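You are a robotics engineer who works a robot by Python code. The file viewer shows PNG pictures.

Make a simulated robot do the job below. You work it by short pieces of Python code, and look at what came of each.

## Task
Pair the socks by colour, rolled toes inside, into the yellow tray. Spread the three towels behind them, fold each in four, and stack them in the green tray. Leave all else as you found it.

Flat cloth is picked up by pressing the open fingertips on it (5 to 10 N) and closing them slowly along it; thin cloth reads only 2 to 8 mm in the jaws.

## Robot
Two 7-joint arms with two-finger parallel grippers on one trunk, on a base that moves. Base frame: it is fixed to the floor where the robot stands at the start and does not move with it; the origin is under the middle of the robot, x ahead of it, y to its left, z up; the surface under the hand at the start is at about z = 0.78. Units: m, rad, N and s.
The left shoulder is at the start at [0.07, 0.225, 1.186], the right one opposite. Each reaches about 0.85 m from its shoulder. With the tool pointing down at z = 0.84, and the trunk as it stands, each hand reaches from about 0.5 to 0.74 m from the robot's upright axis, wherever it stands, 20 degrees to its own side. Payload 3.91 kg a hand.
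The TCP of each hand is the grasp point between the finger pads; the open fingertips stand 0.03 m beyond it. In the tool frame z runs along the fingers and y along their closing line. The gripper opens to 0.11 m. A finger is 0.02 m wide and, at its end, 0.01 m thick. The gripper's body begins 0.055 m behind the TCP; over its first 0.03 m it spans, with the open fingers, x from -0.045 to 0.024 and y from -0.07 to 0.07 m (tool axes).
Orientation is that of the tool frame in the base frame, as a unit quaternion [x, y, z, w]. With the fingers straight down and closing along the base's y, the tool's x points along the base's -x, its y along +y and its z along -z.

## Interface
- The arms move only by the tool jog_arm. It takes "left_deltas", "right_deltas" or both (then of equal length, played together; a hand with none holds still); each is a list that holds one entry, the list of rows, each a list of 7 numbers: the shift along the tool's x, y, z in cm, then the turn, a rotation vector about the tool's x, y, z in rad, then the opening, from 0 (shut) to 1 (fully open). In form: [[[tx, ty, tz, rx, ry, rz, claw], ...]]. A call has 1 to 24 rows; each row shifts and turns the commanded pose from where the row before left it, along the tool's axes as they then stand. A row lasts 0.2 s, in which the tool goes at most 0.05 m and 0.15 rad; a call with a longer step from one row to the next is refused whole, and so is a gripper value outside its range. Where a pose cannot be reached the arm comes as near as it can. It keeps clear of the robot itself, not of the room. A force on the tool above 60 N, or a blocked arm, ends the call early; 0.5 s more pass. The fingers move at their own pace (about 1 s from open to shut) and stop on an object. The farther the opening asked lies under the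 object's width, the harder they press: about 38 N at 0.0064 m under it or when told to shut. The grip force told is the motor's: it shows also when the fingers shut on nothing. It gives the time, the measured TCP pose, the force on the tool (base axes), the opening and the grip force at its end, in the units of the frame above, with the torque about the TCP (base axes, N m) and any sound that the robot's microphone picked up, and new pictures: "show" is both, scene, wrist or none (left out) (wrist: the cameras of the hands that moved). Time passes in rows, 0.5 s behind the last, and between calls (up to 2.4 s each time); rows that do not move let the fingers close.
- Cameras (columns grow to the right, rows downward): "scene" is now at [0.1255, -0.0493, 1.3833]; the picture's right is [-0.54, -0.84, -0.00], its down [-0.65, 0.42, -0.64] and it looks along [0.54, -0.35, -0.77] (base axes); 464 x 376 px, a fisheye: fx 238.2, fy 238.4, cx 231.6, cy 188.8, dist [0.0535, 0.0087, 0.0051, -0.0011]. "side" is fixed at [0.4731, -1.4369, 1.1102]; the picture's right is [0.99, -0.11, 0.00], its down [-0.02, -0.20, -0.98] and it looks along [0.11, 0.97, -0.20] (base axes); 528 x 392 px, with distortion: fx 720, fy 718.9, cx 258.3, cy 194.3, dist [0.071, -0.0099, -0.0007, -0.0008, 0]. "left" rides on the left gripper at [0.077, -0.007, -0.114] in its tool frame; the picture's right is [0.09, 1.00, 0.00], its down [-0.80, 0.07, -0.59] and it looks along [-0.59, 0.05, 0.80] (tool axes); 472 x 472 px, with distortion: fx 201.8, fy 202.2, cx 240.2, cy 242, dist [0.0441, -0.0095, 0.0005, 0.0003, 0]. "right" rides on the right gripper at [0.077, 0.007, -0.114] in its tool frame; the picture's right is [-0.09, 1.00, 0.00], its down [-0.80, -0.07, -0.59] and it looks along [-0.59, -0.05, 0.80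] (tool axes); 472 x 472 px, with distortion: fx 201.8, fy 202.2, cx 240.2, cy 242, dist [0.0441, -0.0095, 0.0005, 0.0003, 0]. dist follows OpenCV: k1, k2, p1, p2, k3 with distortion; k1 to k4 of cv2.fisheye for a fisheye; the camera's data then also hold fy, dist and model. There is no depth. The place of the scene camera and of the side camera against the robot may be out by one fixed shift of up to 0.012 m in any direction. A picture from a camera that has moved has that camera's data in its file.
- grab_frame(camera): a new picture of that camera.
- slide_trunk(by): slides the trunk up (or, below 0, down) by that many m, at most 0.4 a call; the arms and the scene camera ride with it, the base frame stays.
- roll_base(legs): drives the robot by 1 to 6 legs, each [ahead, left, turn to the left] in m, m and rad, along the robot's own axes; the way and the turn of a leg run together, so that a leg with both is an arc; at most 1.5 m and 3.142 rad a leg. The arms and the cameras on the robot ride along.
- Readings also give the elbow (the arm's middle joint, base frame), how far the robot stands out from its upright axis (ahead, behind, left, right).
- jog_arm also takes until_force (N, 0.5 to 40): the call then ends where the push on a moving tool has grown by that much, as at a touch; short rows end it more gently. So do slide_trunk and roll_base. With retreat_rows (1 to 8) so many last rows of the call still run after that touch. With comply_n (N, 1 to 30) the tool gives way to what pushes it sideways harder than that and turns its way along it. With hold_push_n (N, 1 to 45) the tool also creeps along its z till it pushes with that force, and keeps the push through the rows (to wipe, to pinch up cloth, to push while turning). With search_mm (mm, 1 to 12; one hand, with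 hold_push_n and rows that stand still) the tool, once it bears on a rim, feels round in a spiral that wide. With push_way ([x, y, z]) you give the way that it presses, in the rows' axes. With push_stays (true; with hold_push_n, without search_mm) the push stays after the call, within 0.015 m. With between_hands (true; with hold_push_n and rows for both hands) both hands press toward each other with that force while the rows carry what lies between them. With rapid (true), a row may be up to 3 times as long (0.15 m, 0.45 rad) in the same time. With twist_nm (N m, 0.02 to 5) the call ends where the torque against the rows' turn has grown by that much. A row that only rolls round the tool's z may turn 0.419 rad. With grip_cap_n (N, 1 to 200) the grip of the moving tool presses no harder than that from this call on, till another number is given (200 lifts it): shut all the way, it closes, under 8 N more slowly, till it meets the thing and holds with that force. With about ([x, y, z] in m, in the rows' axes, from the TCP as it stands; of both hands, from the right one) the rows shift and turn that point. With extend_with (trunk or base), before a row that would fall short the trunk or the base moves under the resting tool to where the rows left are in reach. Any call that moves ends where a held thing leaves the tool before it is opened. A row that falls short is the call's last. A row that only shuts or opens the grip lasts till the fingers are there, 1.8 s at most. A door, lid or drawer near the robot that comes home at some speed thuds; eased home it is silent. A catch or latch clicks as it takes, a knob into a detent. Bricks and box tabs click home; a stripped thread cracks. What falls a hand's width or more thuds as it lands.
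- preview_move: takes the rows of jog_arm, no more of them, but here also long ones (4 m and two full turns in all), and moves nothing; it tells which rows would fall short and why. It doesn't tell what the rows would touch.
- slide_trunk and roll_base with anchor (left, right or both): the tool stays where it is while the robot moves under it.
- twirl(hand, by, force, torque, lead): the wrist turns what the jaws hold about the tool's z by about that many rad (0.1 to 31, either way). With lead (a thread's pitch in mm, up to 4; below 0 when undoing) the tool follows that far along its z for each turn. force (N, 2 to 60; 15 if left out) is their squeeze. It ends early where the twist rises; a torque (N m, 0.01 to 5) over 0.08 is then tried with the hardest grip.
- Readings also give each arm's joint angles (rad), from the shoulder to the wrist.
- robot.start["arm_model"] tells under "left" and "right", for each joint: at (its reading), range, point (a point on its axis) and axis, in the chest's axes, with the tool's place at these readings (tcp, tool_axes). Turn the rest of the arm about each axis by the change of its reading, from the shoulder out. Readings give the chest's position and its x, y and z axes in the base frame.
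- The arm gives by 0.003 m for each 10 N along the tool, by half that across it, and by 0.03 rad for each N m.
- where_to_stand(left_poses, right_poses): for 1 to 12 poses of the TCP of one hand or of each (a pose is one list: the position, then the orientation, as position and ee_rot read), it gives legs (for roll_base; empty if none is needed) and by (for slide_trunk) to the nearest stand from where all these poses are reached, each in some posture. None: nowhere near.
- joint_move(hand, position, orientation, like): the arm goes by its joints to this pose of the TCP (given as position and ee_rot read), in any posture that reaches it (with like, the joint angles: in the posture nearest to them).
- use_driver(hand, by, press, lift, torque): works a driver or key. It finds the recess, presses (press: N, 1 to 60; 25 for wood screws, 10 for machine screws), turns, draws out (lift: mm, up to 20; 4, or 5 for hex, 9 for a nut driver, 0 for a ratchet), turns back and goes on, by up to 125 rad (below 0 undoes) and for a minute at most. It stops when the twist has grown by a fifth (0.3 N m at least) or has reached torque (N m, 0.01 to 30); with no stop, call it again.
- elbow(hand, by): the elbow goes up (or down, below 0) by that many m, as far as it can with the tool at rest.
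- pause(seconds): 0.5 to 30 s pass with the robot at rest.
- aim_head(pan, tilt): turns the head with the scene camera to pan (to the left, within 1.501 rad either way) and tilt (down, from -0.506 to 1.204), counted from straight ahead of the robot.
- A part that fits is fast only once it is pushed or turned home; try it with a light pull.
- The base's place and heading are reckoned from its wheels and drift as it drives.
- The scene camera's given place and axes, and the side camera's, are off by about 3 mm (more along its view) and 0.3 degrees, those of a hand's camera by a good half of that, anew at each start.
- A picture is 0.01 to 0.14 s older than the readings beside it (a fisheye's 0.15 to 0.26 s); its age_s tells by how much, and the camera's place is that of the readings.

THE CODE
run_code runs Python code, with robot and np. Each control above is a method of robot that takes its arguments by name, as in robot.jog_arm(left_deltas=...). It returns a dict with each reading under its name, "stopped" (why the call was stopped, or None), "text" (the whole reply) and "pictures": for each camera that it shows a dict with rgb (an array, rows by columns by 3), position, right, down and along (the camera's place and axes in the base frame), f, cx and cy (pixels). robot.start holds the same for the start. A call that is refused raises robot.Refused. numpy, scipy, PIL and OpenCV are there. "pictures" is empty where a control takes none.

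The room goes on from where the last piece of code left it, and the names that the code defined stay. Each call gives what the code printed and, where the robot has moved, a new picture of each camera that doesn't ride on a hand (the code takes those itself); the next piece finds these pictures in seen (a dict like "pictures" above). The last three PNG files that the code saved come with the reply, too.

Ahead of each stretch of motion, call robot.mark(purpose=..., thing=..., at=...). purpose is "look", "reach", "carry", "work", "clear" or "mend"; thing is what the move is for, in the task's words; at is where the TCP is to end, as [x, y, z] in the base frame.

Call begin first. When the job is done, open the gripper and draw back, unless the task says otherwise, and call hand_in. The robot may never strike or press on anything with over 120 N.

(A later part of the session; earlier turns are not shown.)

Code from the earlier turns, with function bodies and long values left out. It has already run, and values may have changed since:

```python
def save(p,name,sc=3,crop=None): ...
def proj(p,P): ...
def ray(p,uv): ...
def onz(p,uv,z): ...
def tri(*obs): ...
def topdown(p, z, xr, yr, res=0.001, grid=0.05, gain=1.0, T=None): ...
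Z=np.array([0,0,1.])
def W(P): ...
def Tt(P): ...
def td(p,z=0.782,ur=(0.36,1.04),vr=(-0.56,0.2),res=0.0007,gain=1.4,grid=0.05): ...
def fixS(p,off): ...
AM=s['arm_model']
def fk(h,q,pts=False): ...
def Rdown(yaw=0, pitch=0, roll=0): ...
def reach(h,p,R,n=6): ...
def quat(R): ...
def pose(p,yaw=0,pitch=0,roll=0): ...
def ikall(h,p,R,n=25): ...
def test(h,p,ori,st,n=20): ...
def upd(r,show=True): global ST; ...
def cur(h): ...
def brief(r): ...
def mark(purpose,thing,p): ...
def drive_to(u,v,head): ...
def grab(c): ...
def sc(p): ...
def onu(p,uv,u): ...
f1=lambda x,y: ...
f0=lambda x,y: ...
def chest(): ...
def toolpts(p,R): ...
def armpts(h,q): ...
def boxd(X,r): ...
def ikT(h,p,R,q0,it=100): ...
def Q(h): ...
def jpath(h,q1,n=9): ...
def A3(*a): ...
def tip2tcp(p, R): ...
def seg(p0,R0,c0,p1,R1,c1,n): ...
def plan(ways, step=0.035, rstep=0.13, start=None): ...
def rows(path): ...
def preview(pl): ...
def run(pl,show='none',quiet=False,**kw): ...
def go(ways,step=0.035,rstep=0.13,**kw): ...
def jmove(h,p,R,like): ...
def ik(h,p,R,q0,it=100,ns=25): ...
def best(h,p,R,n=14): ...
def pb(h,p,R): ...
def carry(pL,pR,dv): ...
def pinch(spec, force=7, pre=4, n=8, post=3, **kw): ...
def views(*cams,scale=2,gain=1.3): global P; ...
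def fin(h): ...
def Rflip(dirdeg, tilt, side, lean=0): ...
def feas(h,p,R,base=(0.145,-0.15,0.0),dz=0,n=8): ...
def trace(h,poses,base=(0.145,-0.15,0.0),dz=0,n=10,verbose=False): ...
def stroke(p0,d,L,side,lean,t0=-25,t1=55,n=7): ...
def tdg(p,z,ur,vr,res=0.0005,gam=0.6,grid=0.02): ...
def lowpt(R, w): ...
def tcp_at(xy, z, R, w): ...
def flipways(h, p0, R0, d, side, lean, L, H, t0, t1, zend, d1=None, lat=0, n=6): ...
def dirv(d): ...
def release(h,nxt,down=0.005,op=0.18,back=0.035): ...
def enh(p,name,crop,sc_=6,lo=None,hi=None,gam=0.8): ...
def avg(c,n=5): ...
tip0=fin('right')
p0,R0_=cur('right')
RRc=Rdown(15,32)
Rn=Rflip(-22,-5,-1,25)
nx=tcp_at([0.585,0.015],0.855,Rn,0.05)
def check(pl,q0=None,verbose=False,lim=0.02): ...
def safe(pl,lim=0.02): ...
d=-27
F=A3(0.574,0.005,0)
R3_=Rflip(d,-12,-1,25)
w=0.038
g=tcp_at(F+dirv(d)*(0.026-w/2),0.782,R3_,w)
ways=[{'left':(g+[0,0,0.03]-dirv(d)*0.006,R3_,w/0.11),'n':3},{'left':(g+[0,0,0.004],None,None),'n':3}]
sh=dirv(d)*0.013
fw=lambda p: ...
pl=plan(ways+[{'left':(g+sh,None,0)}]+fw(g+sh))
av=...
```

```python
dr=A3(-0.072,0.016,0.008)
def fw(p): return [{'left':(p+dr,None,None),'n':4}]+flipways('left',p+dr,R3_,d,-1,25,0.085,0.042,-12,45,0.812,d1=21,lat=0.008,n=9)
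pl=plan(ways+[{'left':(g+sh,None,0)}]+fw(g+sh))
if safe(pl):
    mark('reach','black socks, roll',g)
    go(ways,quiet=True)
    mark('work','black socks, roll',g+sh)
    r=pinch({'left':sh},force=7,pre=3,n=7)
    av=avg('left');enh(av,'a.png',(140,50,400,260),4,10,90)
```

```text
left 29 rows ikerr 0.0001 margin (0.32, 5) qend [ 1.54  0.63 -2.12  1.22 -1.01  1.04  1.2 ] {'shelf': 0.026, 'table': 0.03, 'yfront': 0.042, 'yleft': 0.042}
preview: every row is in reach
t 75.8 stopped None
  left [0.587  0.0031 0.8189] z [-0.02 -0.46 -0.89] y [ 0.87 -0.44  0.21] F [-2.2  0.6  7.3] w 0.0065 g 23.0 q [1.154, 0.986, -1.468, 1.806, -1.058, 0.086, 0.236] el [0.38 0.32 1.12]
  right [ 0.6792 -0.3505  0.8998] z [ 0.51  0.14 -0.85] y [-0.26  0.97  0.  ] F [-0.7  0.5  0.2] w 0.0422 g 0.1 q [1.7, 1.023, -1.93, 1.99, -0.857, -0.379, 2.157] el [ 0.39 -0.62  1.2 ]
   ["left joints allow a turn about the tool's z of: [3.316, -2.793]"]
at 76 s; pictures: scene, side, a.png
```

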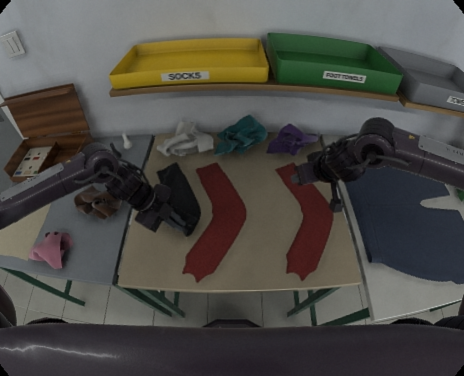

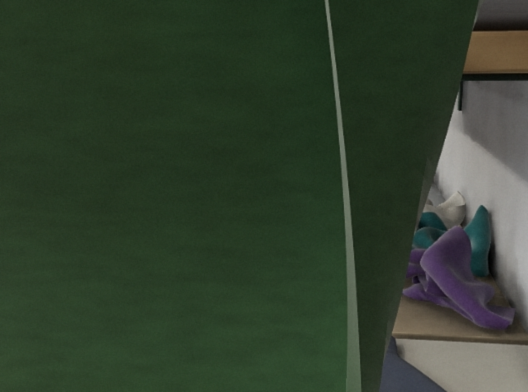

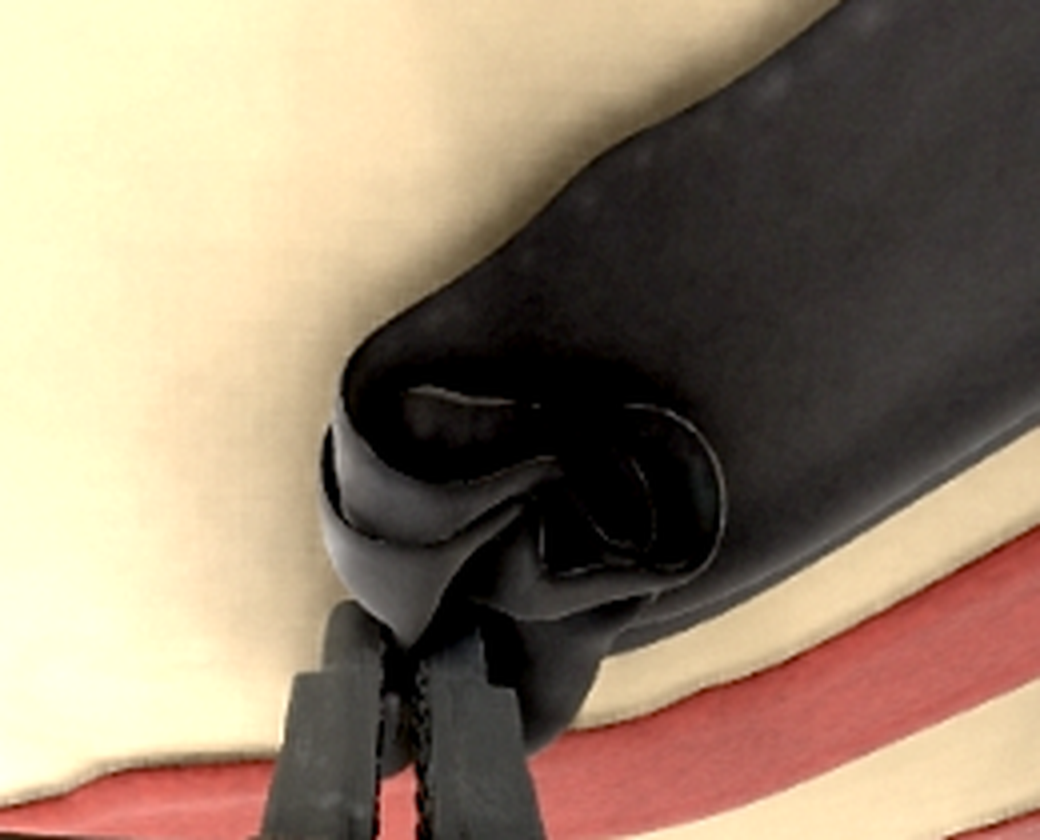

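```python
def clr(h):
    d=boxd(*armpts(h,Q(h))[:2]);return {k:v for k,v in d.items() if v<0.08}
p0,_=cur('left');ways=fw(p0)
pl=plan(ways,step=0.02)
mark('work','black socks, roll',ways[-1]['left'][0])
if safe(pl): r=run(pl);print(clr('left'))
av=avg('left');enh(av,'a.png',(140,50,400,280),4,10,90)
save(np.clip(255*(avg('scene')['rgb']/255)**0.6,0,255).astype(np.uint8),'b.png',6,(100,130,260,300))
```

```text
left 22 rows ikerr 0.0 margin (0.38, 5) qend [ 1.54  0.63 -2.13  1.21 -1.01  1.04  1.19] {'shelf': 0.027, 'table': 0.03, 'yfront': 0.043, 'yleft': 0.043}
preview: every row is in reach
t 80.6 stopped None
  left [0.6141 0.0278 0.8283] z [-0.45 -0.63 -0.64] y [ 0.66  0.25 -0.71] F [ 0.1 -0.4  0. ] w 0.0047 g 37.6 q [1.431, 0.653, -1.918, 1.148, -1.241, 0.942, 1.026] el [0.46 0.25 1.15]
  right [ 0.6794 -0.3506  0.8996] z [ 0.51  0.14 -0.85] y [-0.26  0.97 -0.  ] F [ 0.8  1.6 -0.8] w 0.0422 g 0.0 q [1.7, 1.026, -1.93, 1.995, -0.857, -0.382, 2.157] el [ 0.39 -0.62  1.2 ]
   ["left joints allow a turn about the tool's z of: [4.538, -2.094]"]
{'shelf': 0.035, 'table': 0.03, 'yfront': 0.056, 'yleft': 0.056}
at 81 s; pictures: scene, side, a.png, b.png
```

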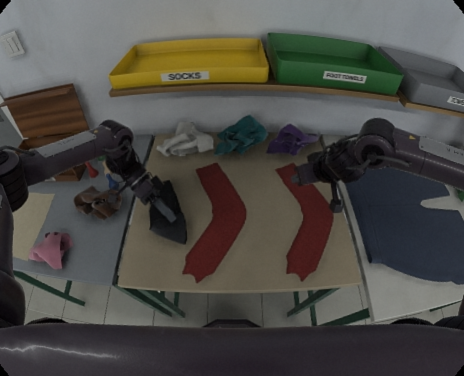

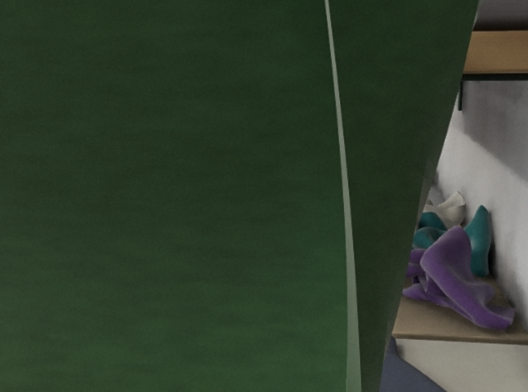

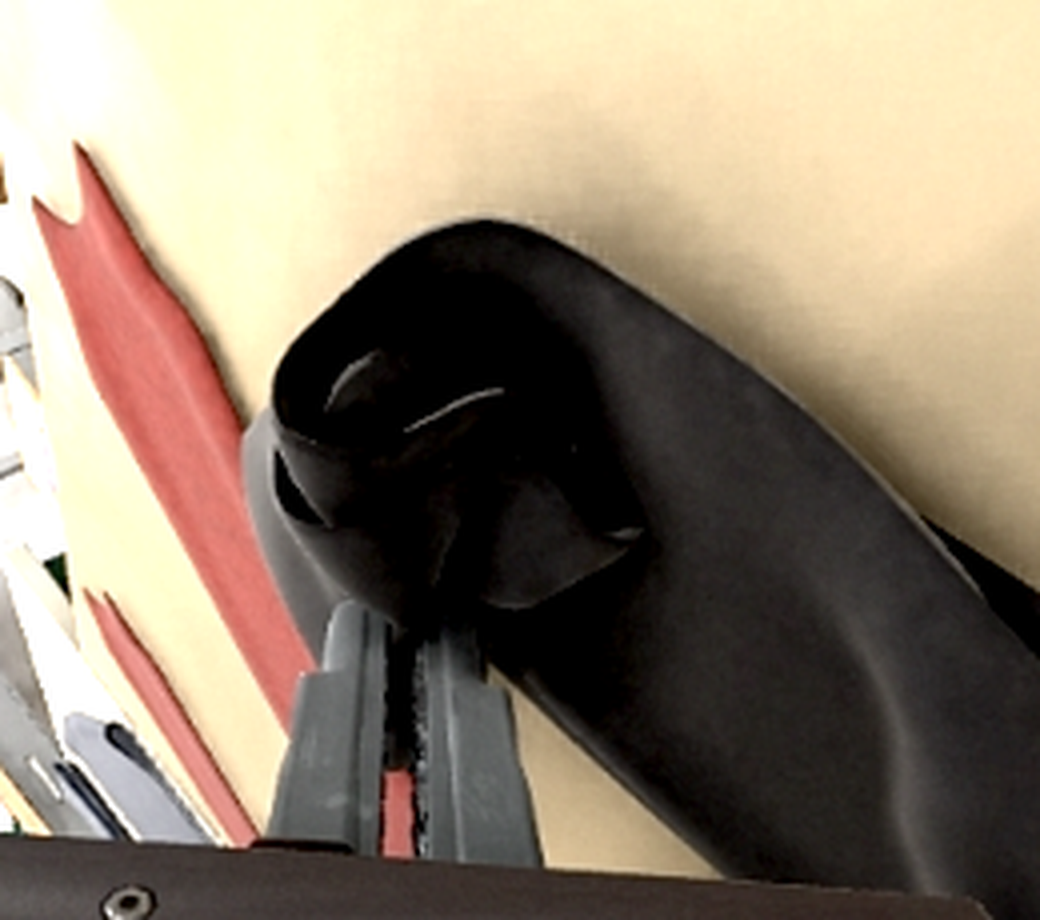

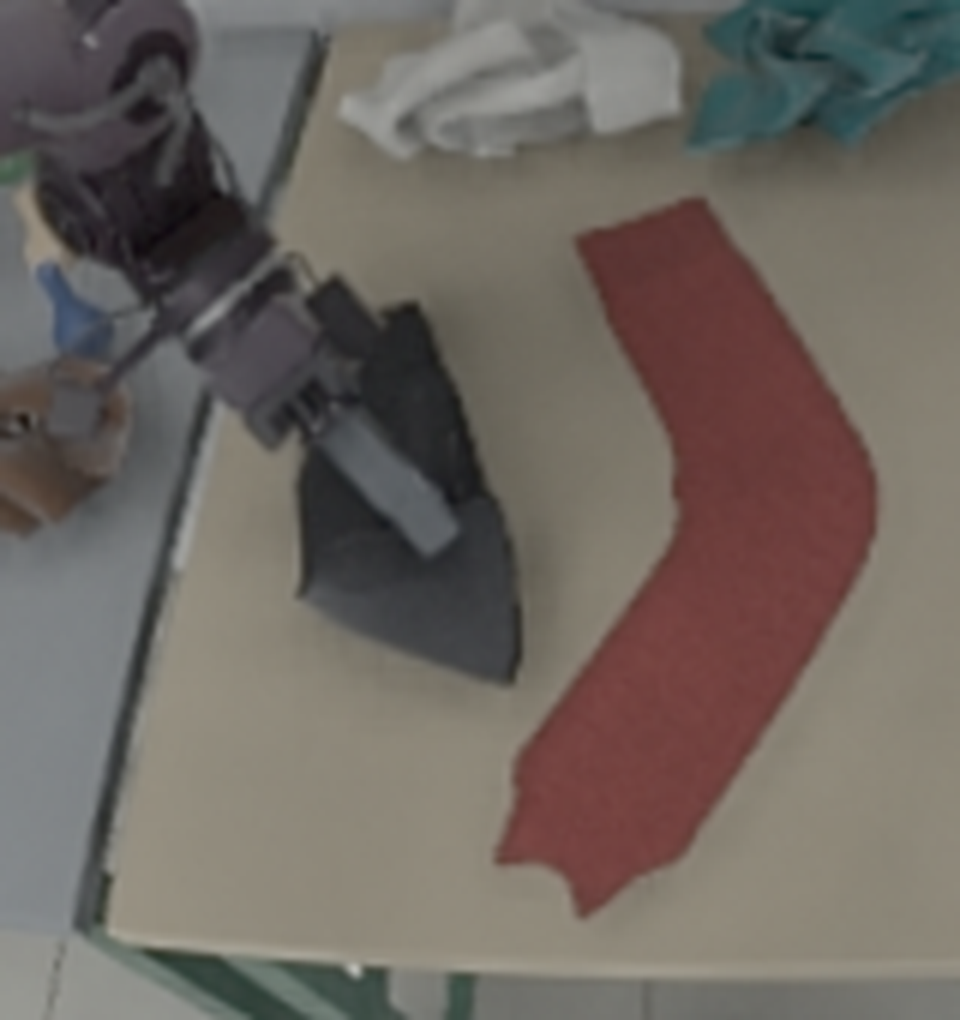

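```python
tip0=fin('left');print(tip0)
ways=[]
for dx,z,t,ln in ((0.016,0.817,47,30),(0.034,0.813,49,35)):
    R=Rflip(21,t,-1,ln);tip=A3(tip0[0],tip0[1],0)+dirv(18)*dx+Z*z;ways.append({'left':(tip-0.03*R[:,2],R,None),'n':3})
pl=plan(ways,step=0.015)
mark('work','black socks, roll',ways[-1]['left'][0])
if safe(pl): r=run(pl);print(clr('left'))
av=avg('left');enh(av,'a.png',(140,50,400,280),4,3,80,0.6)
save(np.clip(255*(avg('scene')['rgb']/255)**0.6,0,255).astype(np.uint8),'b.png',6,(100,130,260,300))
```

```text
[0.60067123 0.00893627 0.80917666]
left 6 rows ikerr 0.0001 margin (0.37, 5) qend [ 1.47  0.64 -2.12  1.06 -0.88  1.21  1.24] {'shelf': 0.04, 'table': 0.017}
preview: every row is in reach
t 83.0 stopped None
  left [0.6435 0.0422 0.8285] z [-0.38 -0.75 -0.54] y [ 0.62  0.24 -0.75] F [-1.1  2.1 -0.9] w 0.0047 g 38.1 q [1.391, 0.616, -1.941, 0.956, -1.211, 1.131, 0.967] el [0.47 0.24 1.14]
  right [ 0.6794 -0.3505  0.8998] z [ 0.51  0.14 -0.85] y [-0.26  0.97 -0.  ] F [ 1.3  0.7 -0.4] w 0.0422 g 0.1 q [1.7, 1.026, -1.93, 1.995, -0.857, -0.382, 2.157] el [ 0.39 -0.62  1.2 ]
   ["left joints allow a turn about the tool's z of: [4.887, -2.269]"]
{'shelf': 0.051, 'table': 0.02, 'yfront': 0.075, 'yleft': 0.074}
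at 83 s; pictures: scene, side, a.png, b.png
```

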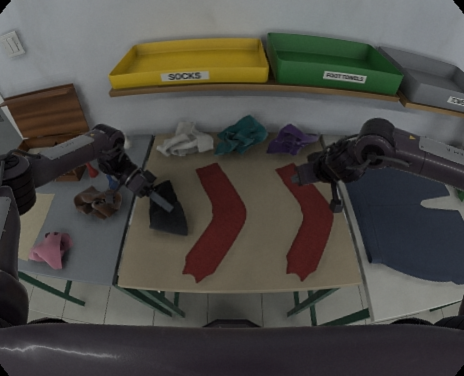

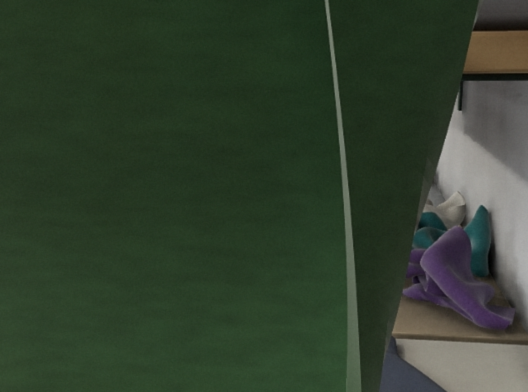

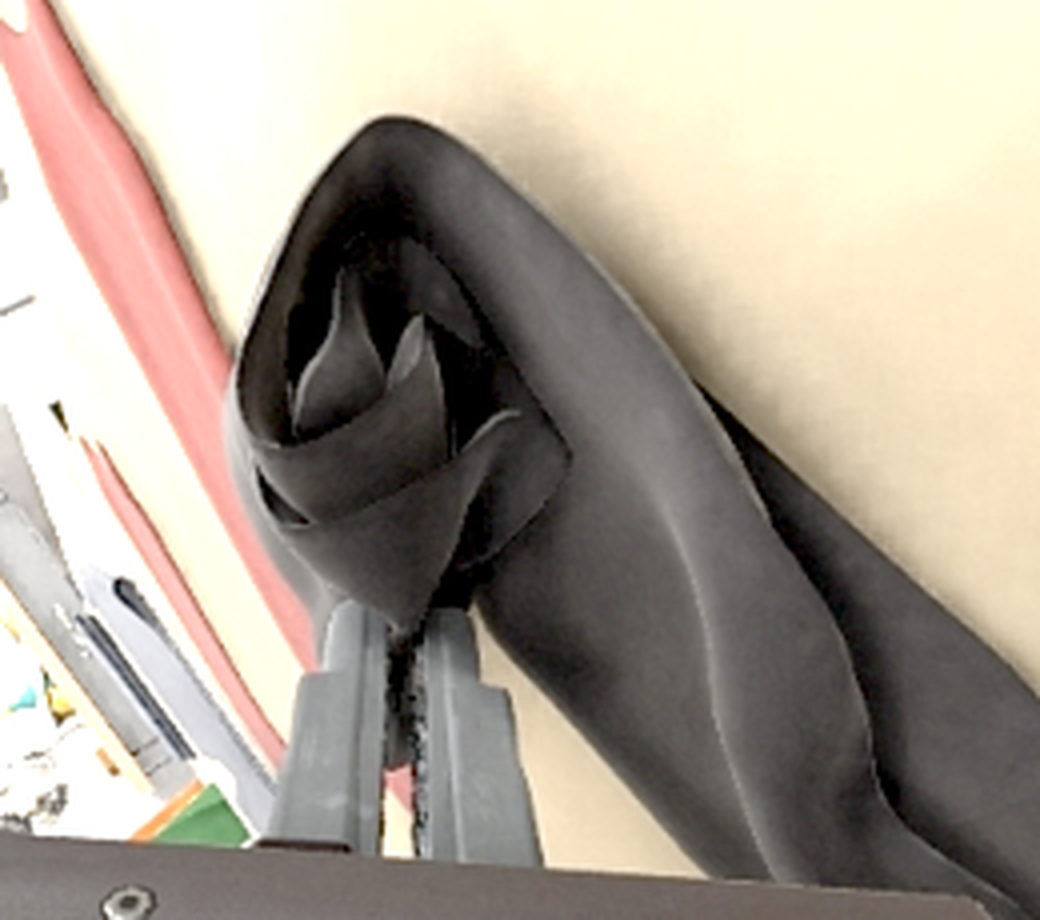

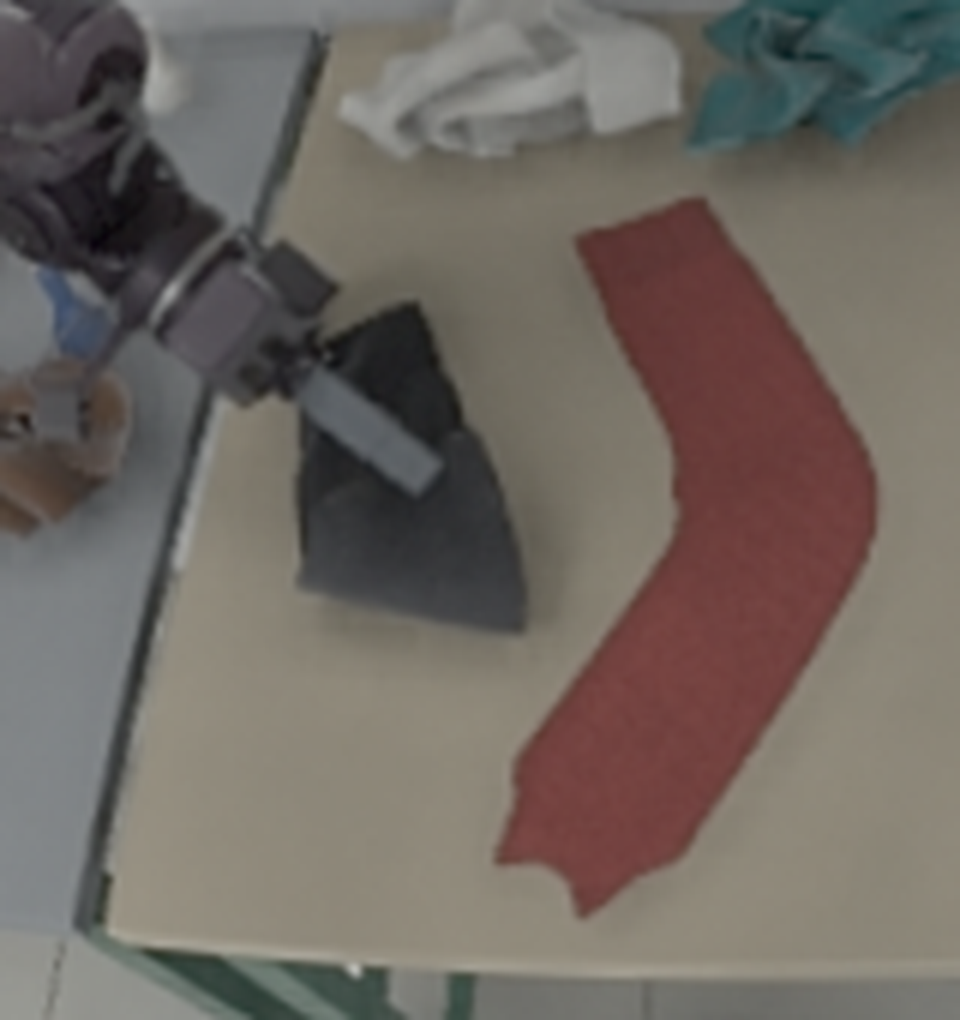

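```python
Rn=Rflip(0,-5,-1,25);nx=tcp_at([0.585,0.03],0.86,Rn,0.05)
mark('clear','black socks, roll',nx)
p0,R0_=cur('left')
ways=[{'left':(None,None,0.18),'n':3},{'left':(p0-0.028*R0_[:,2]+[0,0,0.008],None,0.22),'n':3},{'left':(nx,Rn,0.45)}]
pl=plan(ways)
if safe(pl): r=run(pl)
av=avg('left');enh(av,'a.png',(140,0,472,260),3.5,3,110,0.6)
tdg(av,0.79,(0.50,0.80),(-0.1,0.14),res=0.0003).save('b.png')
tdg(avg('scene'),0.79,(0.50,0.80),(-0.1,0.14),res=0.0003).save('c.png')
```

```text
left 14 rows ikerr 0.0001 margin (0.36, 3) qend [ 1.59  1.13 -1.78  2.02 -1.01  0.14  0.87] {'shelf': 0.033, 'table': 0.017}
preview: every row is in reach
t 86.4 stopped None
  left [0.5821 0.0328 0.8951] z [ 0.07 -0.43 -0.9 ] y [1.   0.   0.08] F [ 0.2  2.4 -2.8] w 0.0499 g 0.0 q [1.674, 1.145, -1.871, 2.035, -0.974, 0.166, 0.885] el [0.36 0.34 1.2 ]
  right [ 0.6798 -0.3504  0.8994] z [ 0.51  0.14 -0.85] y [-0.26  0.97 -0.  ] F [0.6 1.1 0.6] w 0.0422 g 0.1 q [1.7, 1.025, -1.93, 1.991, -0.857, -0.38, 2.157] el [ 0.39 -0.62  1.2 ]
   ["left joints allow a turn about the tool's z of: [4.014, -2.094]"]
at 86 s; pictures: scene, side, a.png, b.png, c.png
```

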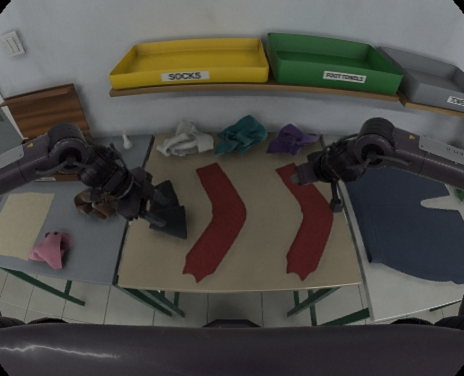

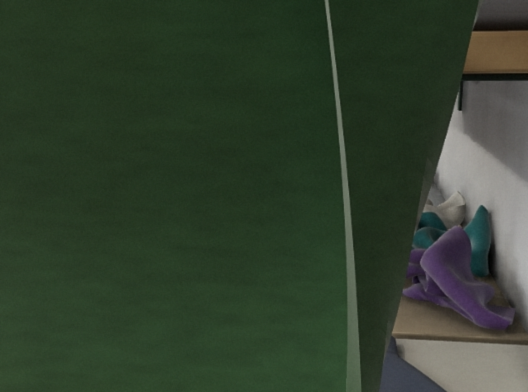

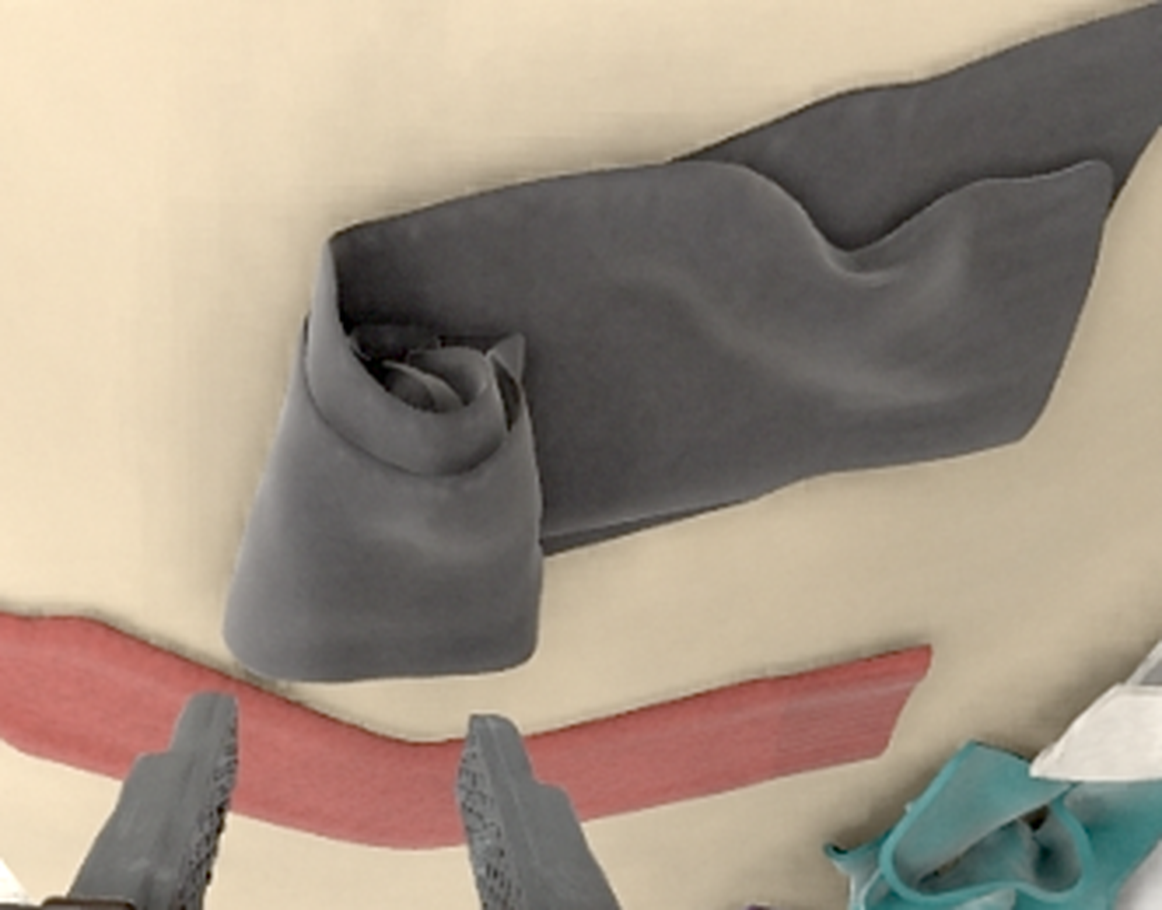

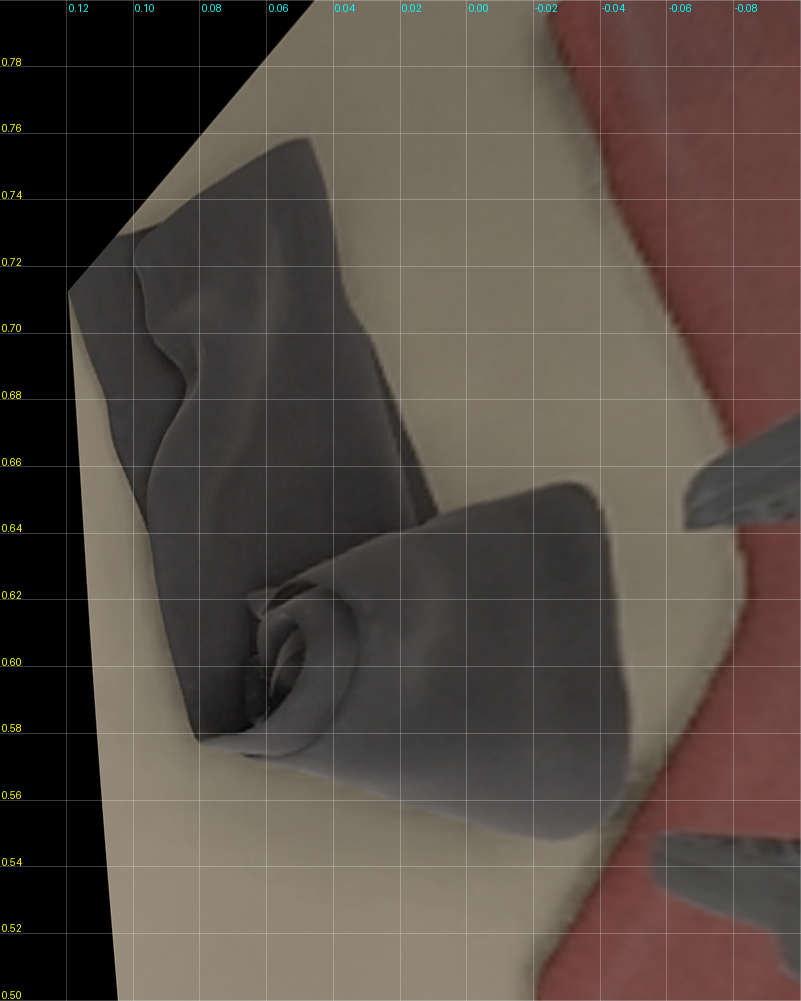

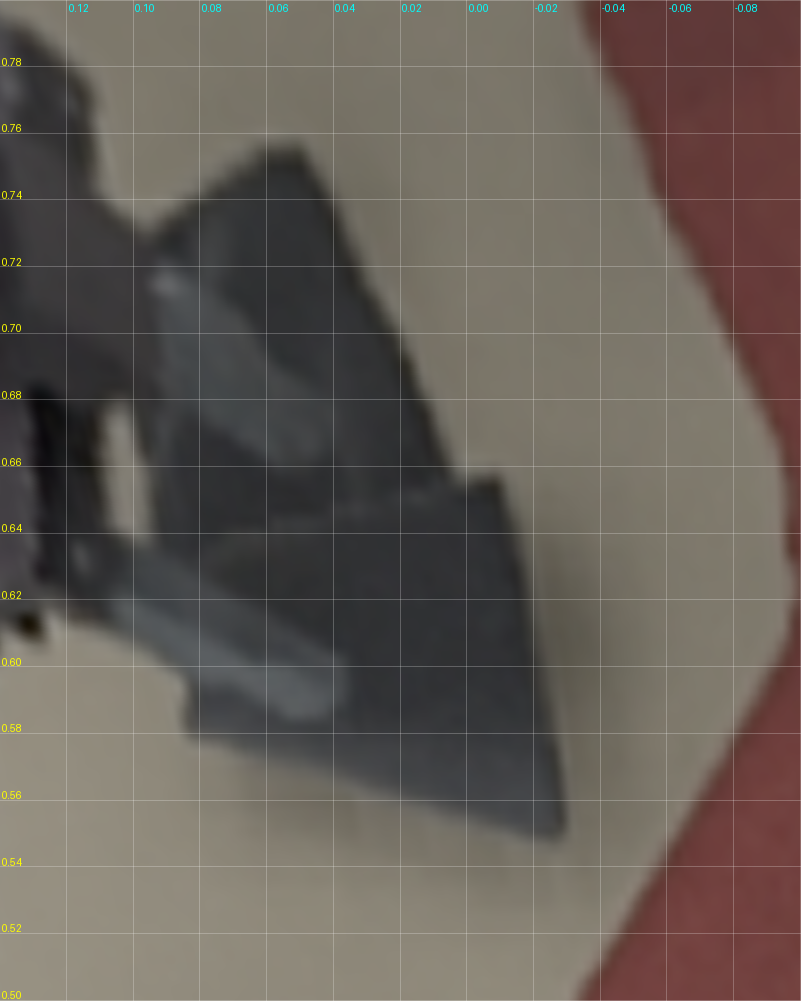

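```python
d=-14;F=A3(0.563,0.027,0)
R4_=Rflip(d,-13,-1,25);w=0.042
g=tcp_at(F+dirv(d)*(0.029-w/2),0.782,R4_,w)
ways=[{'left':(g+[0,0,0.035]-dirv(d)*0.006,R4_,w/0.11),'n':3},{'left':(g+[0,0,0.004],None,None),'n':3}]
sh=dirv(d)*0.014
def flipways(h,p0,R0,d,side,lean,L,H,t0,t1,zend,d1=None,lat=0,n=6,lean1=None,dm=None):
    tip0=p0+0.03*R0[:,2];d1=d if d1 is None else d1;dd=dirv((d+d1)/2 if dm is None else dm);ll=A3(-dd[1],dd[0],0);o=[];lean1=lean if lean1 is None else lean1
    for k in np.linspace(0,1,n+1)[1:]:
        R=Rflip(d+(d1-d)*k,t0+(t1-t0)*k,side,lean+(lean1-lean)*k);f=(1-np.cos(np.pi*k))/2
        tip=tip0+(dd*L+ll*lat)*f+Z*(H*np.sin(np.pi*k)+(zend-tip0[2])*f)
        o.append({h:(tip-0.03*R[:,2],R,None)})
    return o
dr=A3(-0.085,0.008,0.01)
def fw(p): return [{'left':(p+dr,None,None),'n':4}]+flipways('left',p+dr,R4_,d,-1,25,0.13,0.055,-13,47,0.815,d1=48,n=10,lean1=28,dm=19)
pl=plan(ways+[{'left':(g+sh,None,0)}]+fw(g+sh));print(pl['left'][-1][0])
if safe(pl):
    mark('reach','black socks, roll',g)
    go(ways,quiet=True)
    mark('work','black socks, roll',g+sh)
    r=pinch({'left':sh},force=7,pre=3,n=7)
    av=avg('left');enh(av,'a.png',(140,30,420,260),4,3,110,0.6)
```

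```text
[0.62164503 0.08725834 0.83306506]
left 31 rows ikerr 0.0 margin (0.29, 4) qend [ 1.28  1.06 -1.72  1.43 -0.86  0.8   1.53] {'table': 0.027}
preview: every row is in reach
t 91.4 stopped None
  left [0.5792 0.0276 0.8194] z [ 0.1  -0.46 -0.88] y [ 0.95 -0.23  0.23] F [-3.3  1.7  6.8] w 0.0068 g 10.8 q [1.494, 1.108, -1.941, 1.951, -0.752, 0.07, 0.492] el [0.37 0.34 1.17]
  right [ 0.6792 -0.3503  0.8997] z [ 0.51  0.14 -0.85] y [-0.26  0.97  0.  ] F [-0.4  1.7  1. ] w 0.0422 g 0.1 q [1.698, 1.023, -1.93, 1.988, -0.857, -0.38, 2.157] el [ 0.39 -0.62  1.2 ]
   ["left joints allow a turn about the tool's z of: [3.665, -2.618]"]
at 91 s; pictures: scene, side, a.png
```

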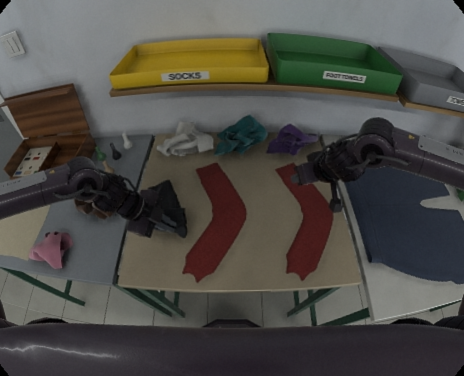

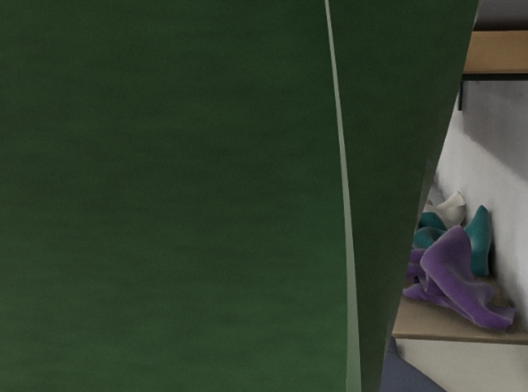

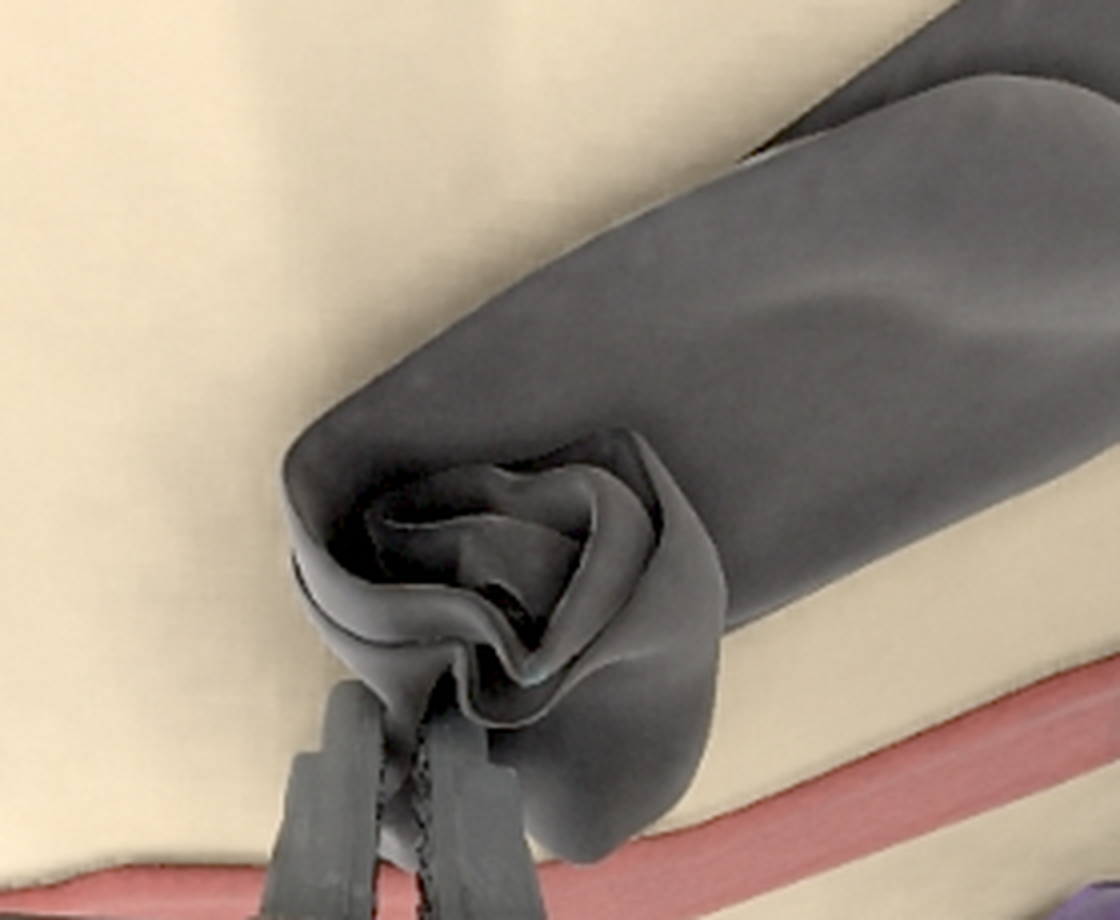

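```python
p0,_=cur('left');ways=fw(p0)
pl=plan(ways,step=0.022)
mark('work','black socks, roll',ways[-1]['left'][0])
if safe(pl): r=run(pl);print(clr('left'))
av=avg('left');enh(av,'a.png',(120,30,400,280),4,3,110,0.6)
save(np.clip(255*(avg('scene')['rgb']/255)**0.6,0,255).astype(np.uint8),'b.png',6,(60,130,240,300))
```

```text
left 24 rows ikerr 0.0 margin (0.29, 4) qend [ 1.28  1.05 -1.73  1.42 -0.86  0.81  1.52] {'table': 0.027}
preview: every row is in reach
t 97.4 stopped None
  left [0.622  0.088  0.8305] z [-0.09 -0.79 -0.6 ] y [ 0.46  0.51 -0.73] F [-1.6  1.6 -0.8] w 0.0043 g 37.6 q [1.271, 1.072, -1.712, 1.431, -0.866, 0.799, 1.515] el [0.37 0.33 1.14]
  right [ 0.6795 -0.3498  0.8998] z [ 0.51  0.14 -0.85] y [-0.26  0.97 -0.  ] F [1.3 0.8 0.1] w 0.0422 g 0.1 q [1.7, 1.025, -1.93, 1.991, -0.857, -0.382, 2.157] el [ 0.39 -0.62  1.2 ]
   ["left joints allow a turn about the tool's z of: [4.887, -1.745]"]
{'table': 0.028}
at 97 s; pictures: scene, side, a.png, b.png
```

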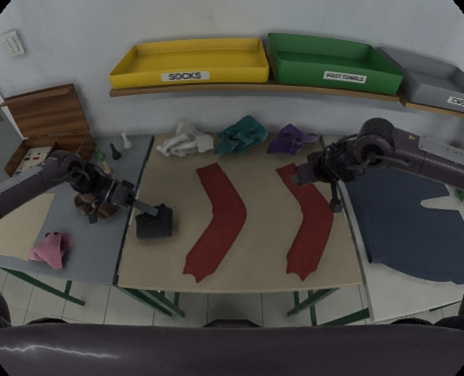

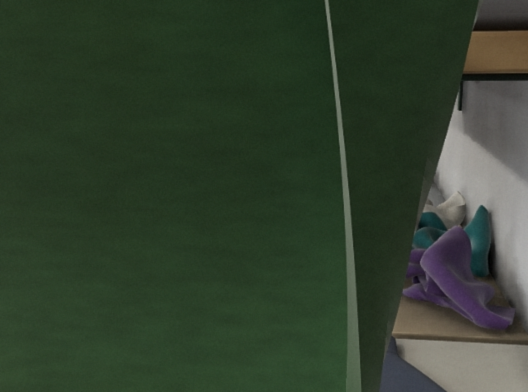

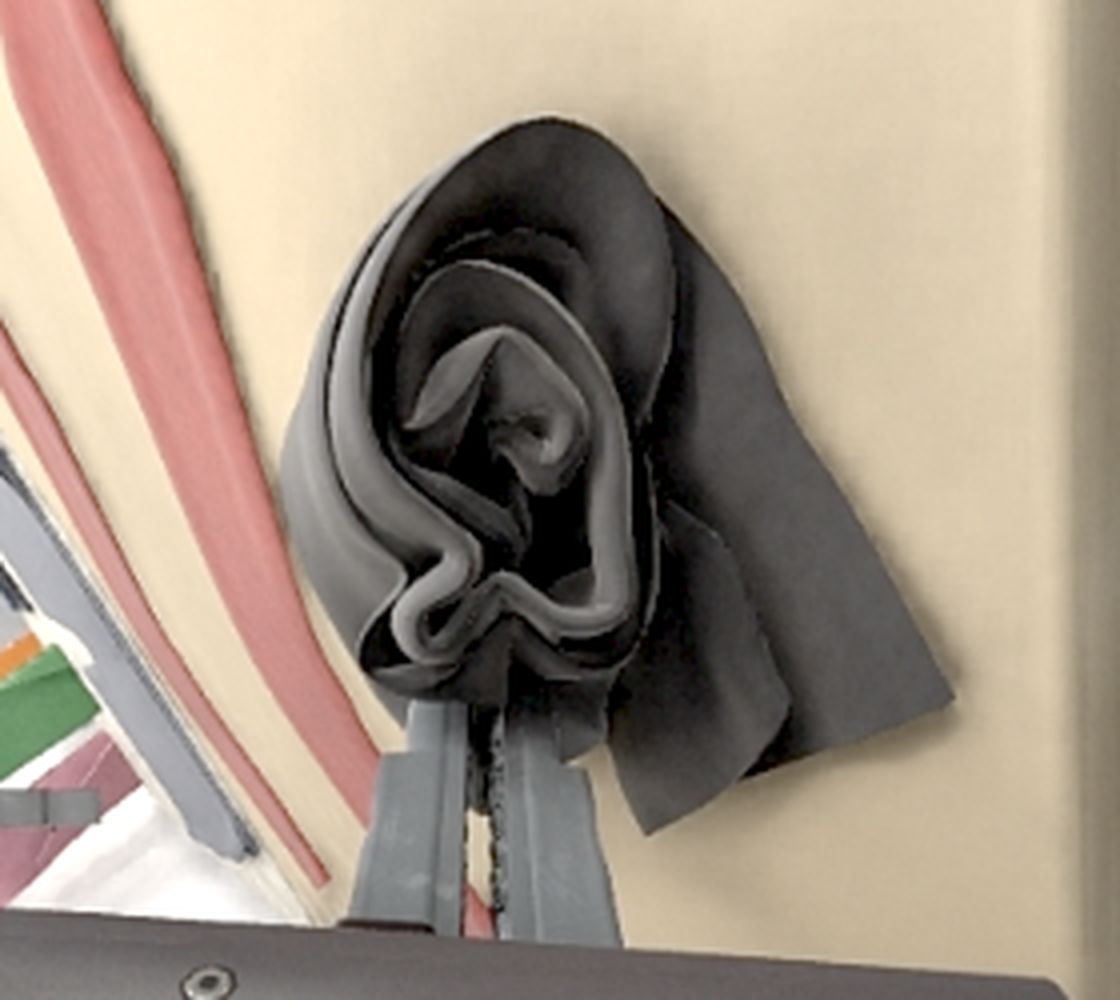

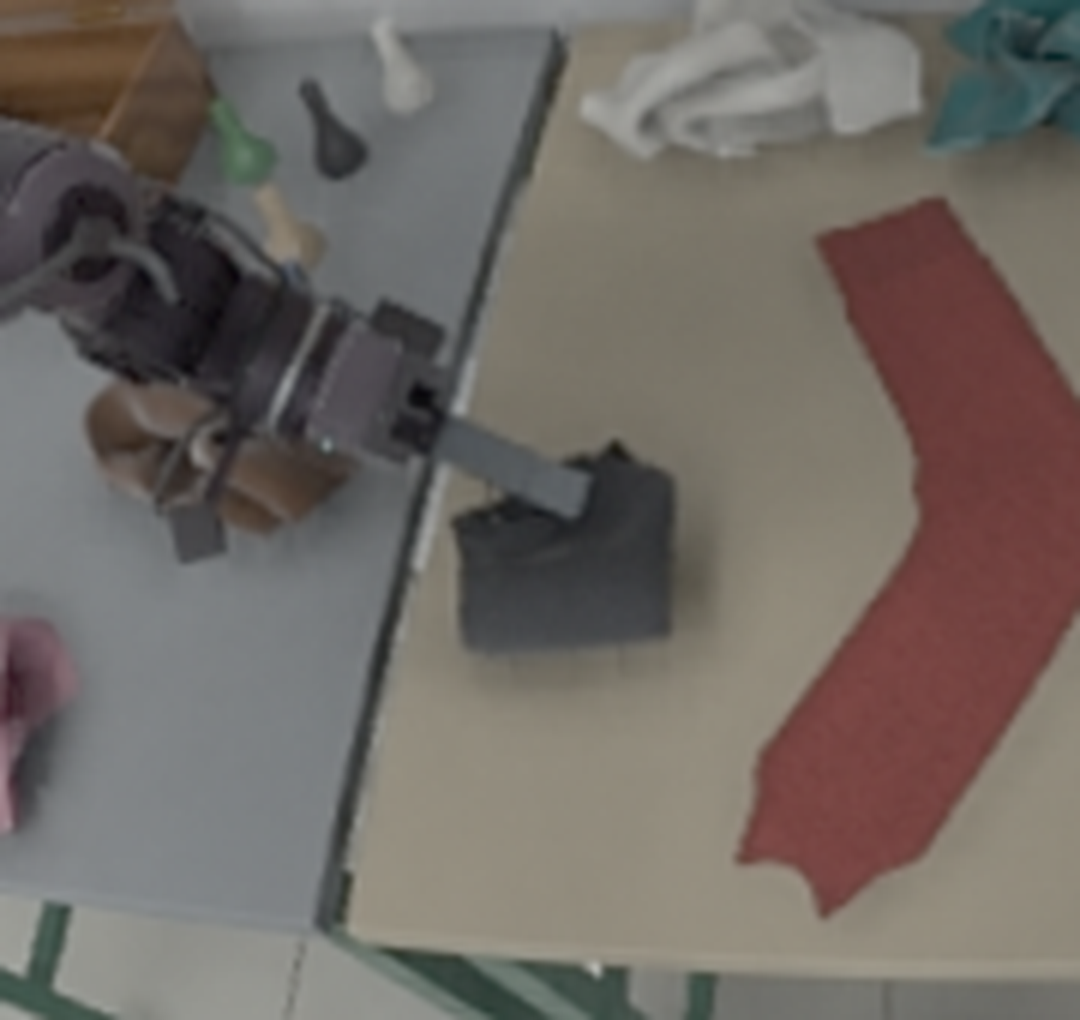

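```python
p0,R0_=cur('left')
Rn=Rflip(15,0,-1,25);nx=tcp_at([0.605,0.075],0.865,Rn,0.11)
p1=p0+dirv(15)*0.016+[0,0,-0.004]
ways=[{'left':(p1,None,None),'n':3},{'left':(None,None,0.18),'n':3},{'left':(p1-0.025*R0_[:,2]+[0,0,0.012],None,0.25),'n':3},{'left':(nx,Rn,1.0),'n':6}]
pl=plan(ways)
mark('clear','black socks, roll',nx)
if safe(pl): r=run(pl)
av=avg('left');enh(av,'a.png',(120,0,400,260),4,3,110,0.6)
tdg(av,0.79,(0.50,0.72),(-0.05,0.16),res=0.0003).save('b.png')
tdg(avg('scene'),0.79,(0.50,0.72),(-0.05,0.16),res=0.0003).save('c.png')
```

```text
left 17 rows ikerr 0.0 margin (0.42, 5) qend [ 1.57  1.19 -1.74  1.93 -1.05  0.18  1.02] {'table': 0.021}
preview: every row is in reach
t 106.6 stopped None
  left [0.6037 0.0776 0.8961] z [ 0.11 -0.4  -0.91] y [0.97 0.26 0.  ] F [-2.2  1.  -1.5] w 0.11 g 0.1 q [1.682, 1.206, -1.862, 1.958, -1.007, 0.19, 1.033] el [0.34 0.35 1.19]
  right [ 0.6797 -0.3499  0.8997] z [ 0.51  0.14 -0.85] y [-0.26  0.97 -0.  ] F [1.3 1.4 0.6] w 0.0422 g 0.1 q [1.702, 1.025, -1.929, 1.991, -0.86, -0.379, 2.161] el [ 0.39 -0.62  1.2 ]
   ["left joints allow a turn about the tool's z of: [4.189, -1.92]"]
at 107 s; pictures: scene, side, a.png, b.png, c.png
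```

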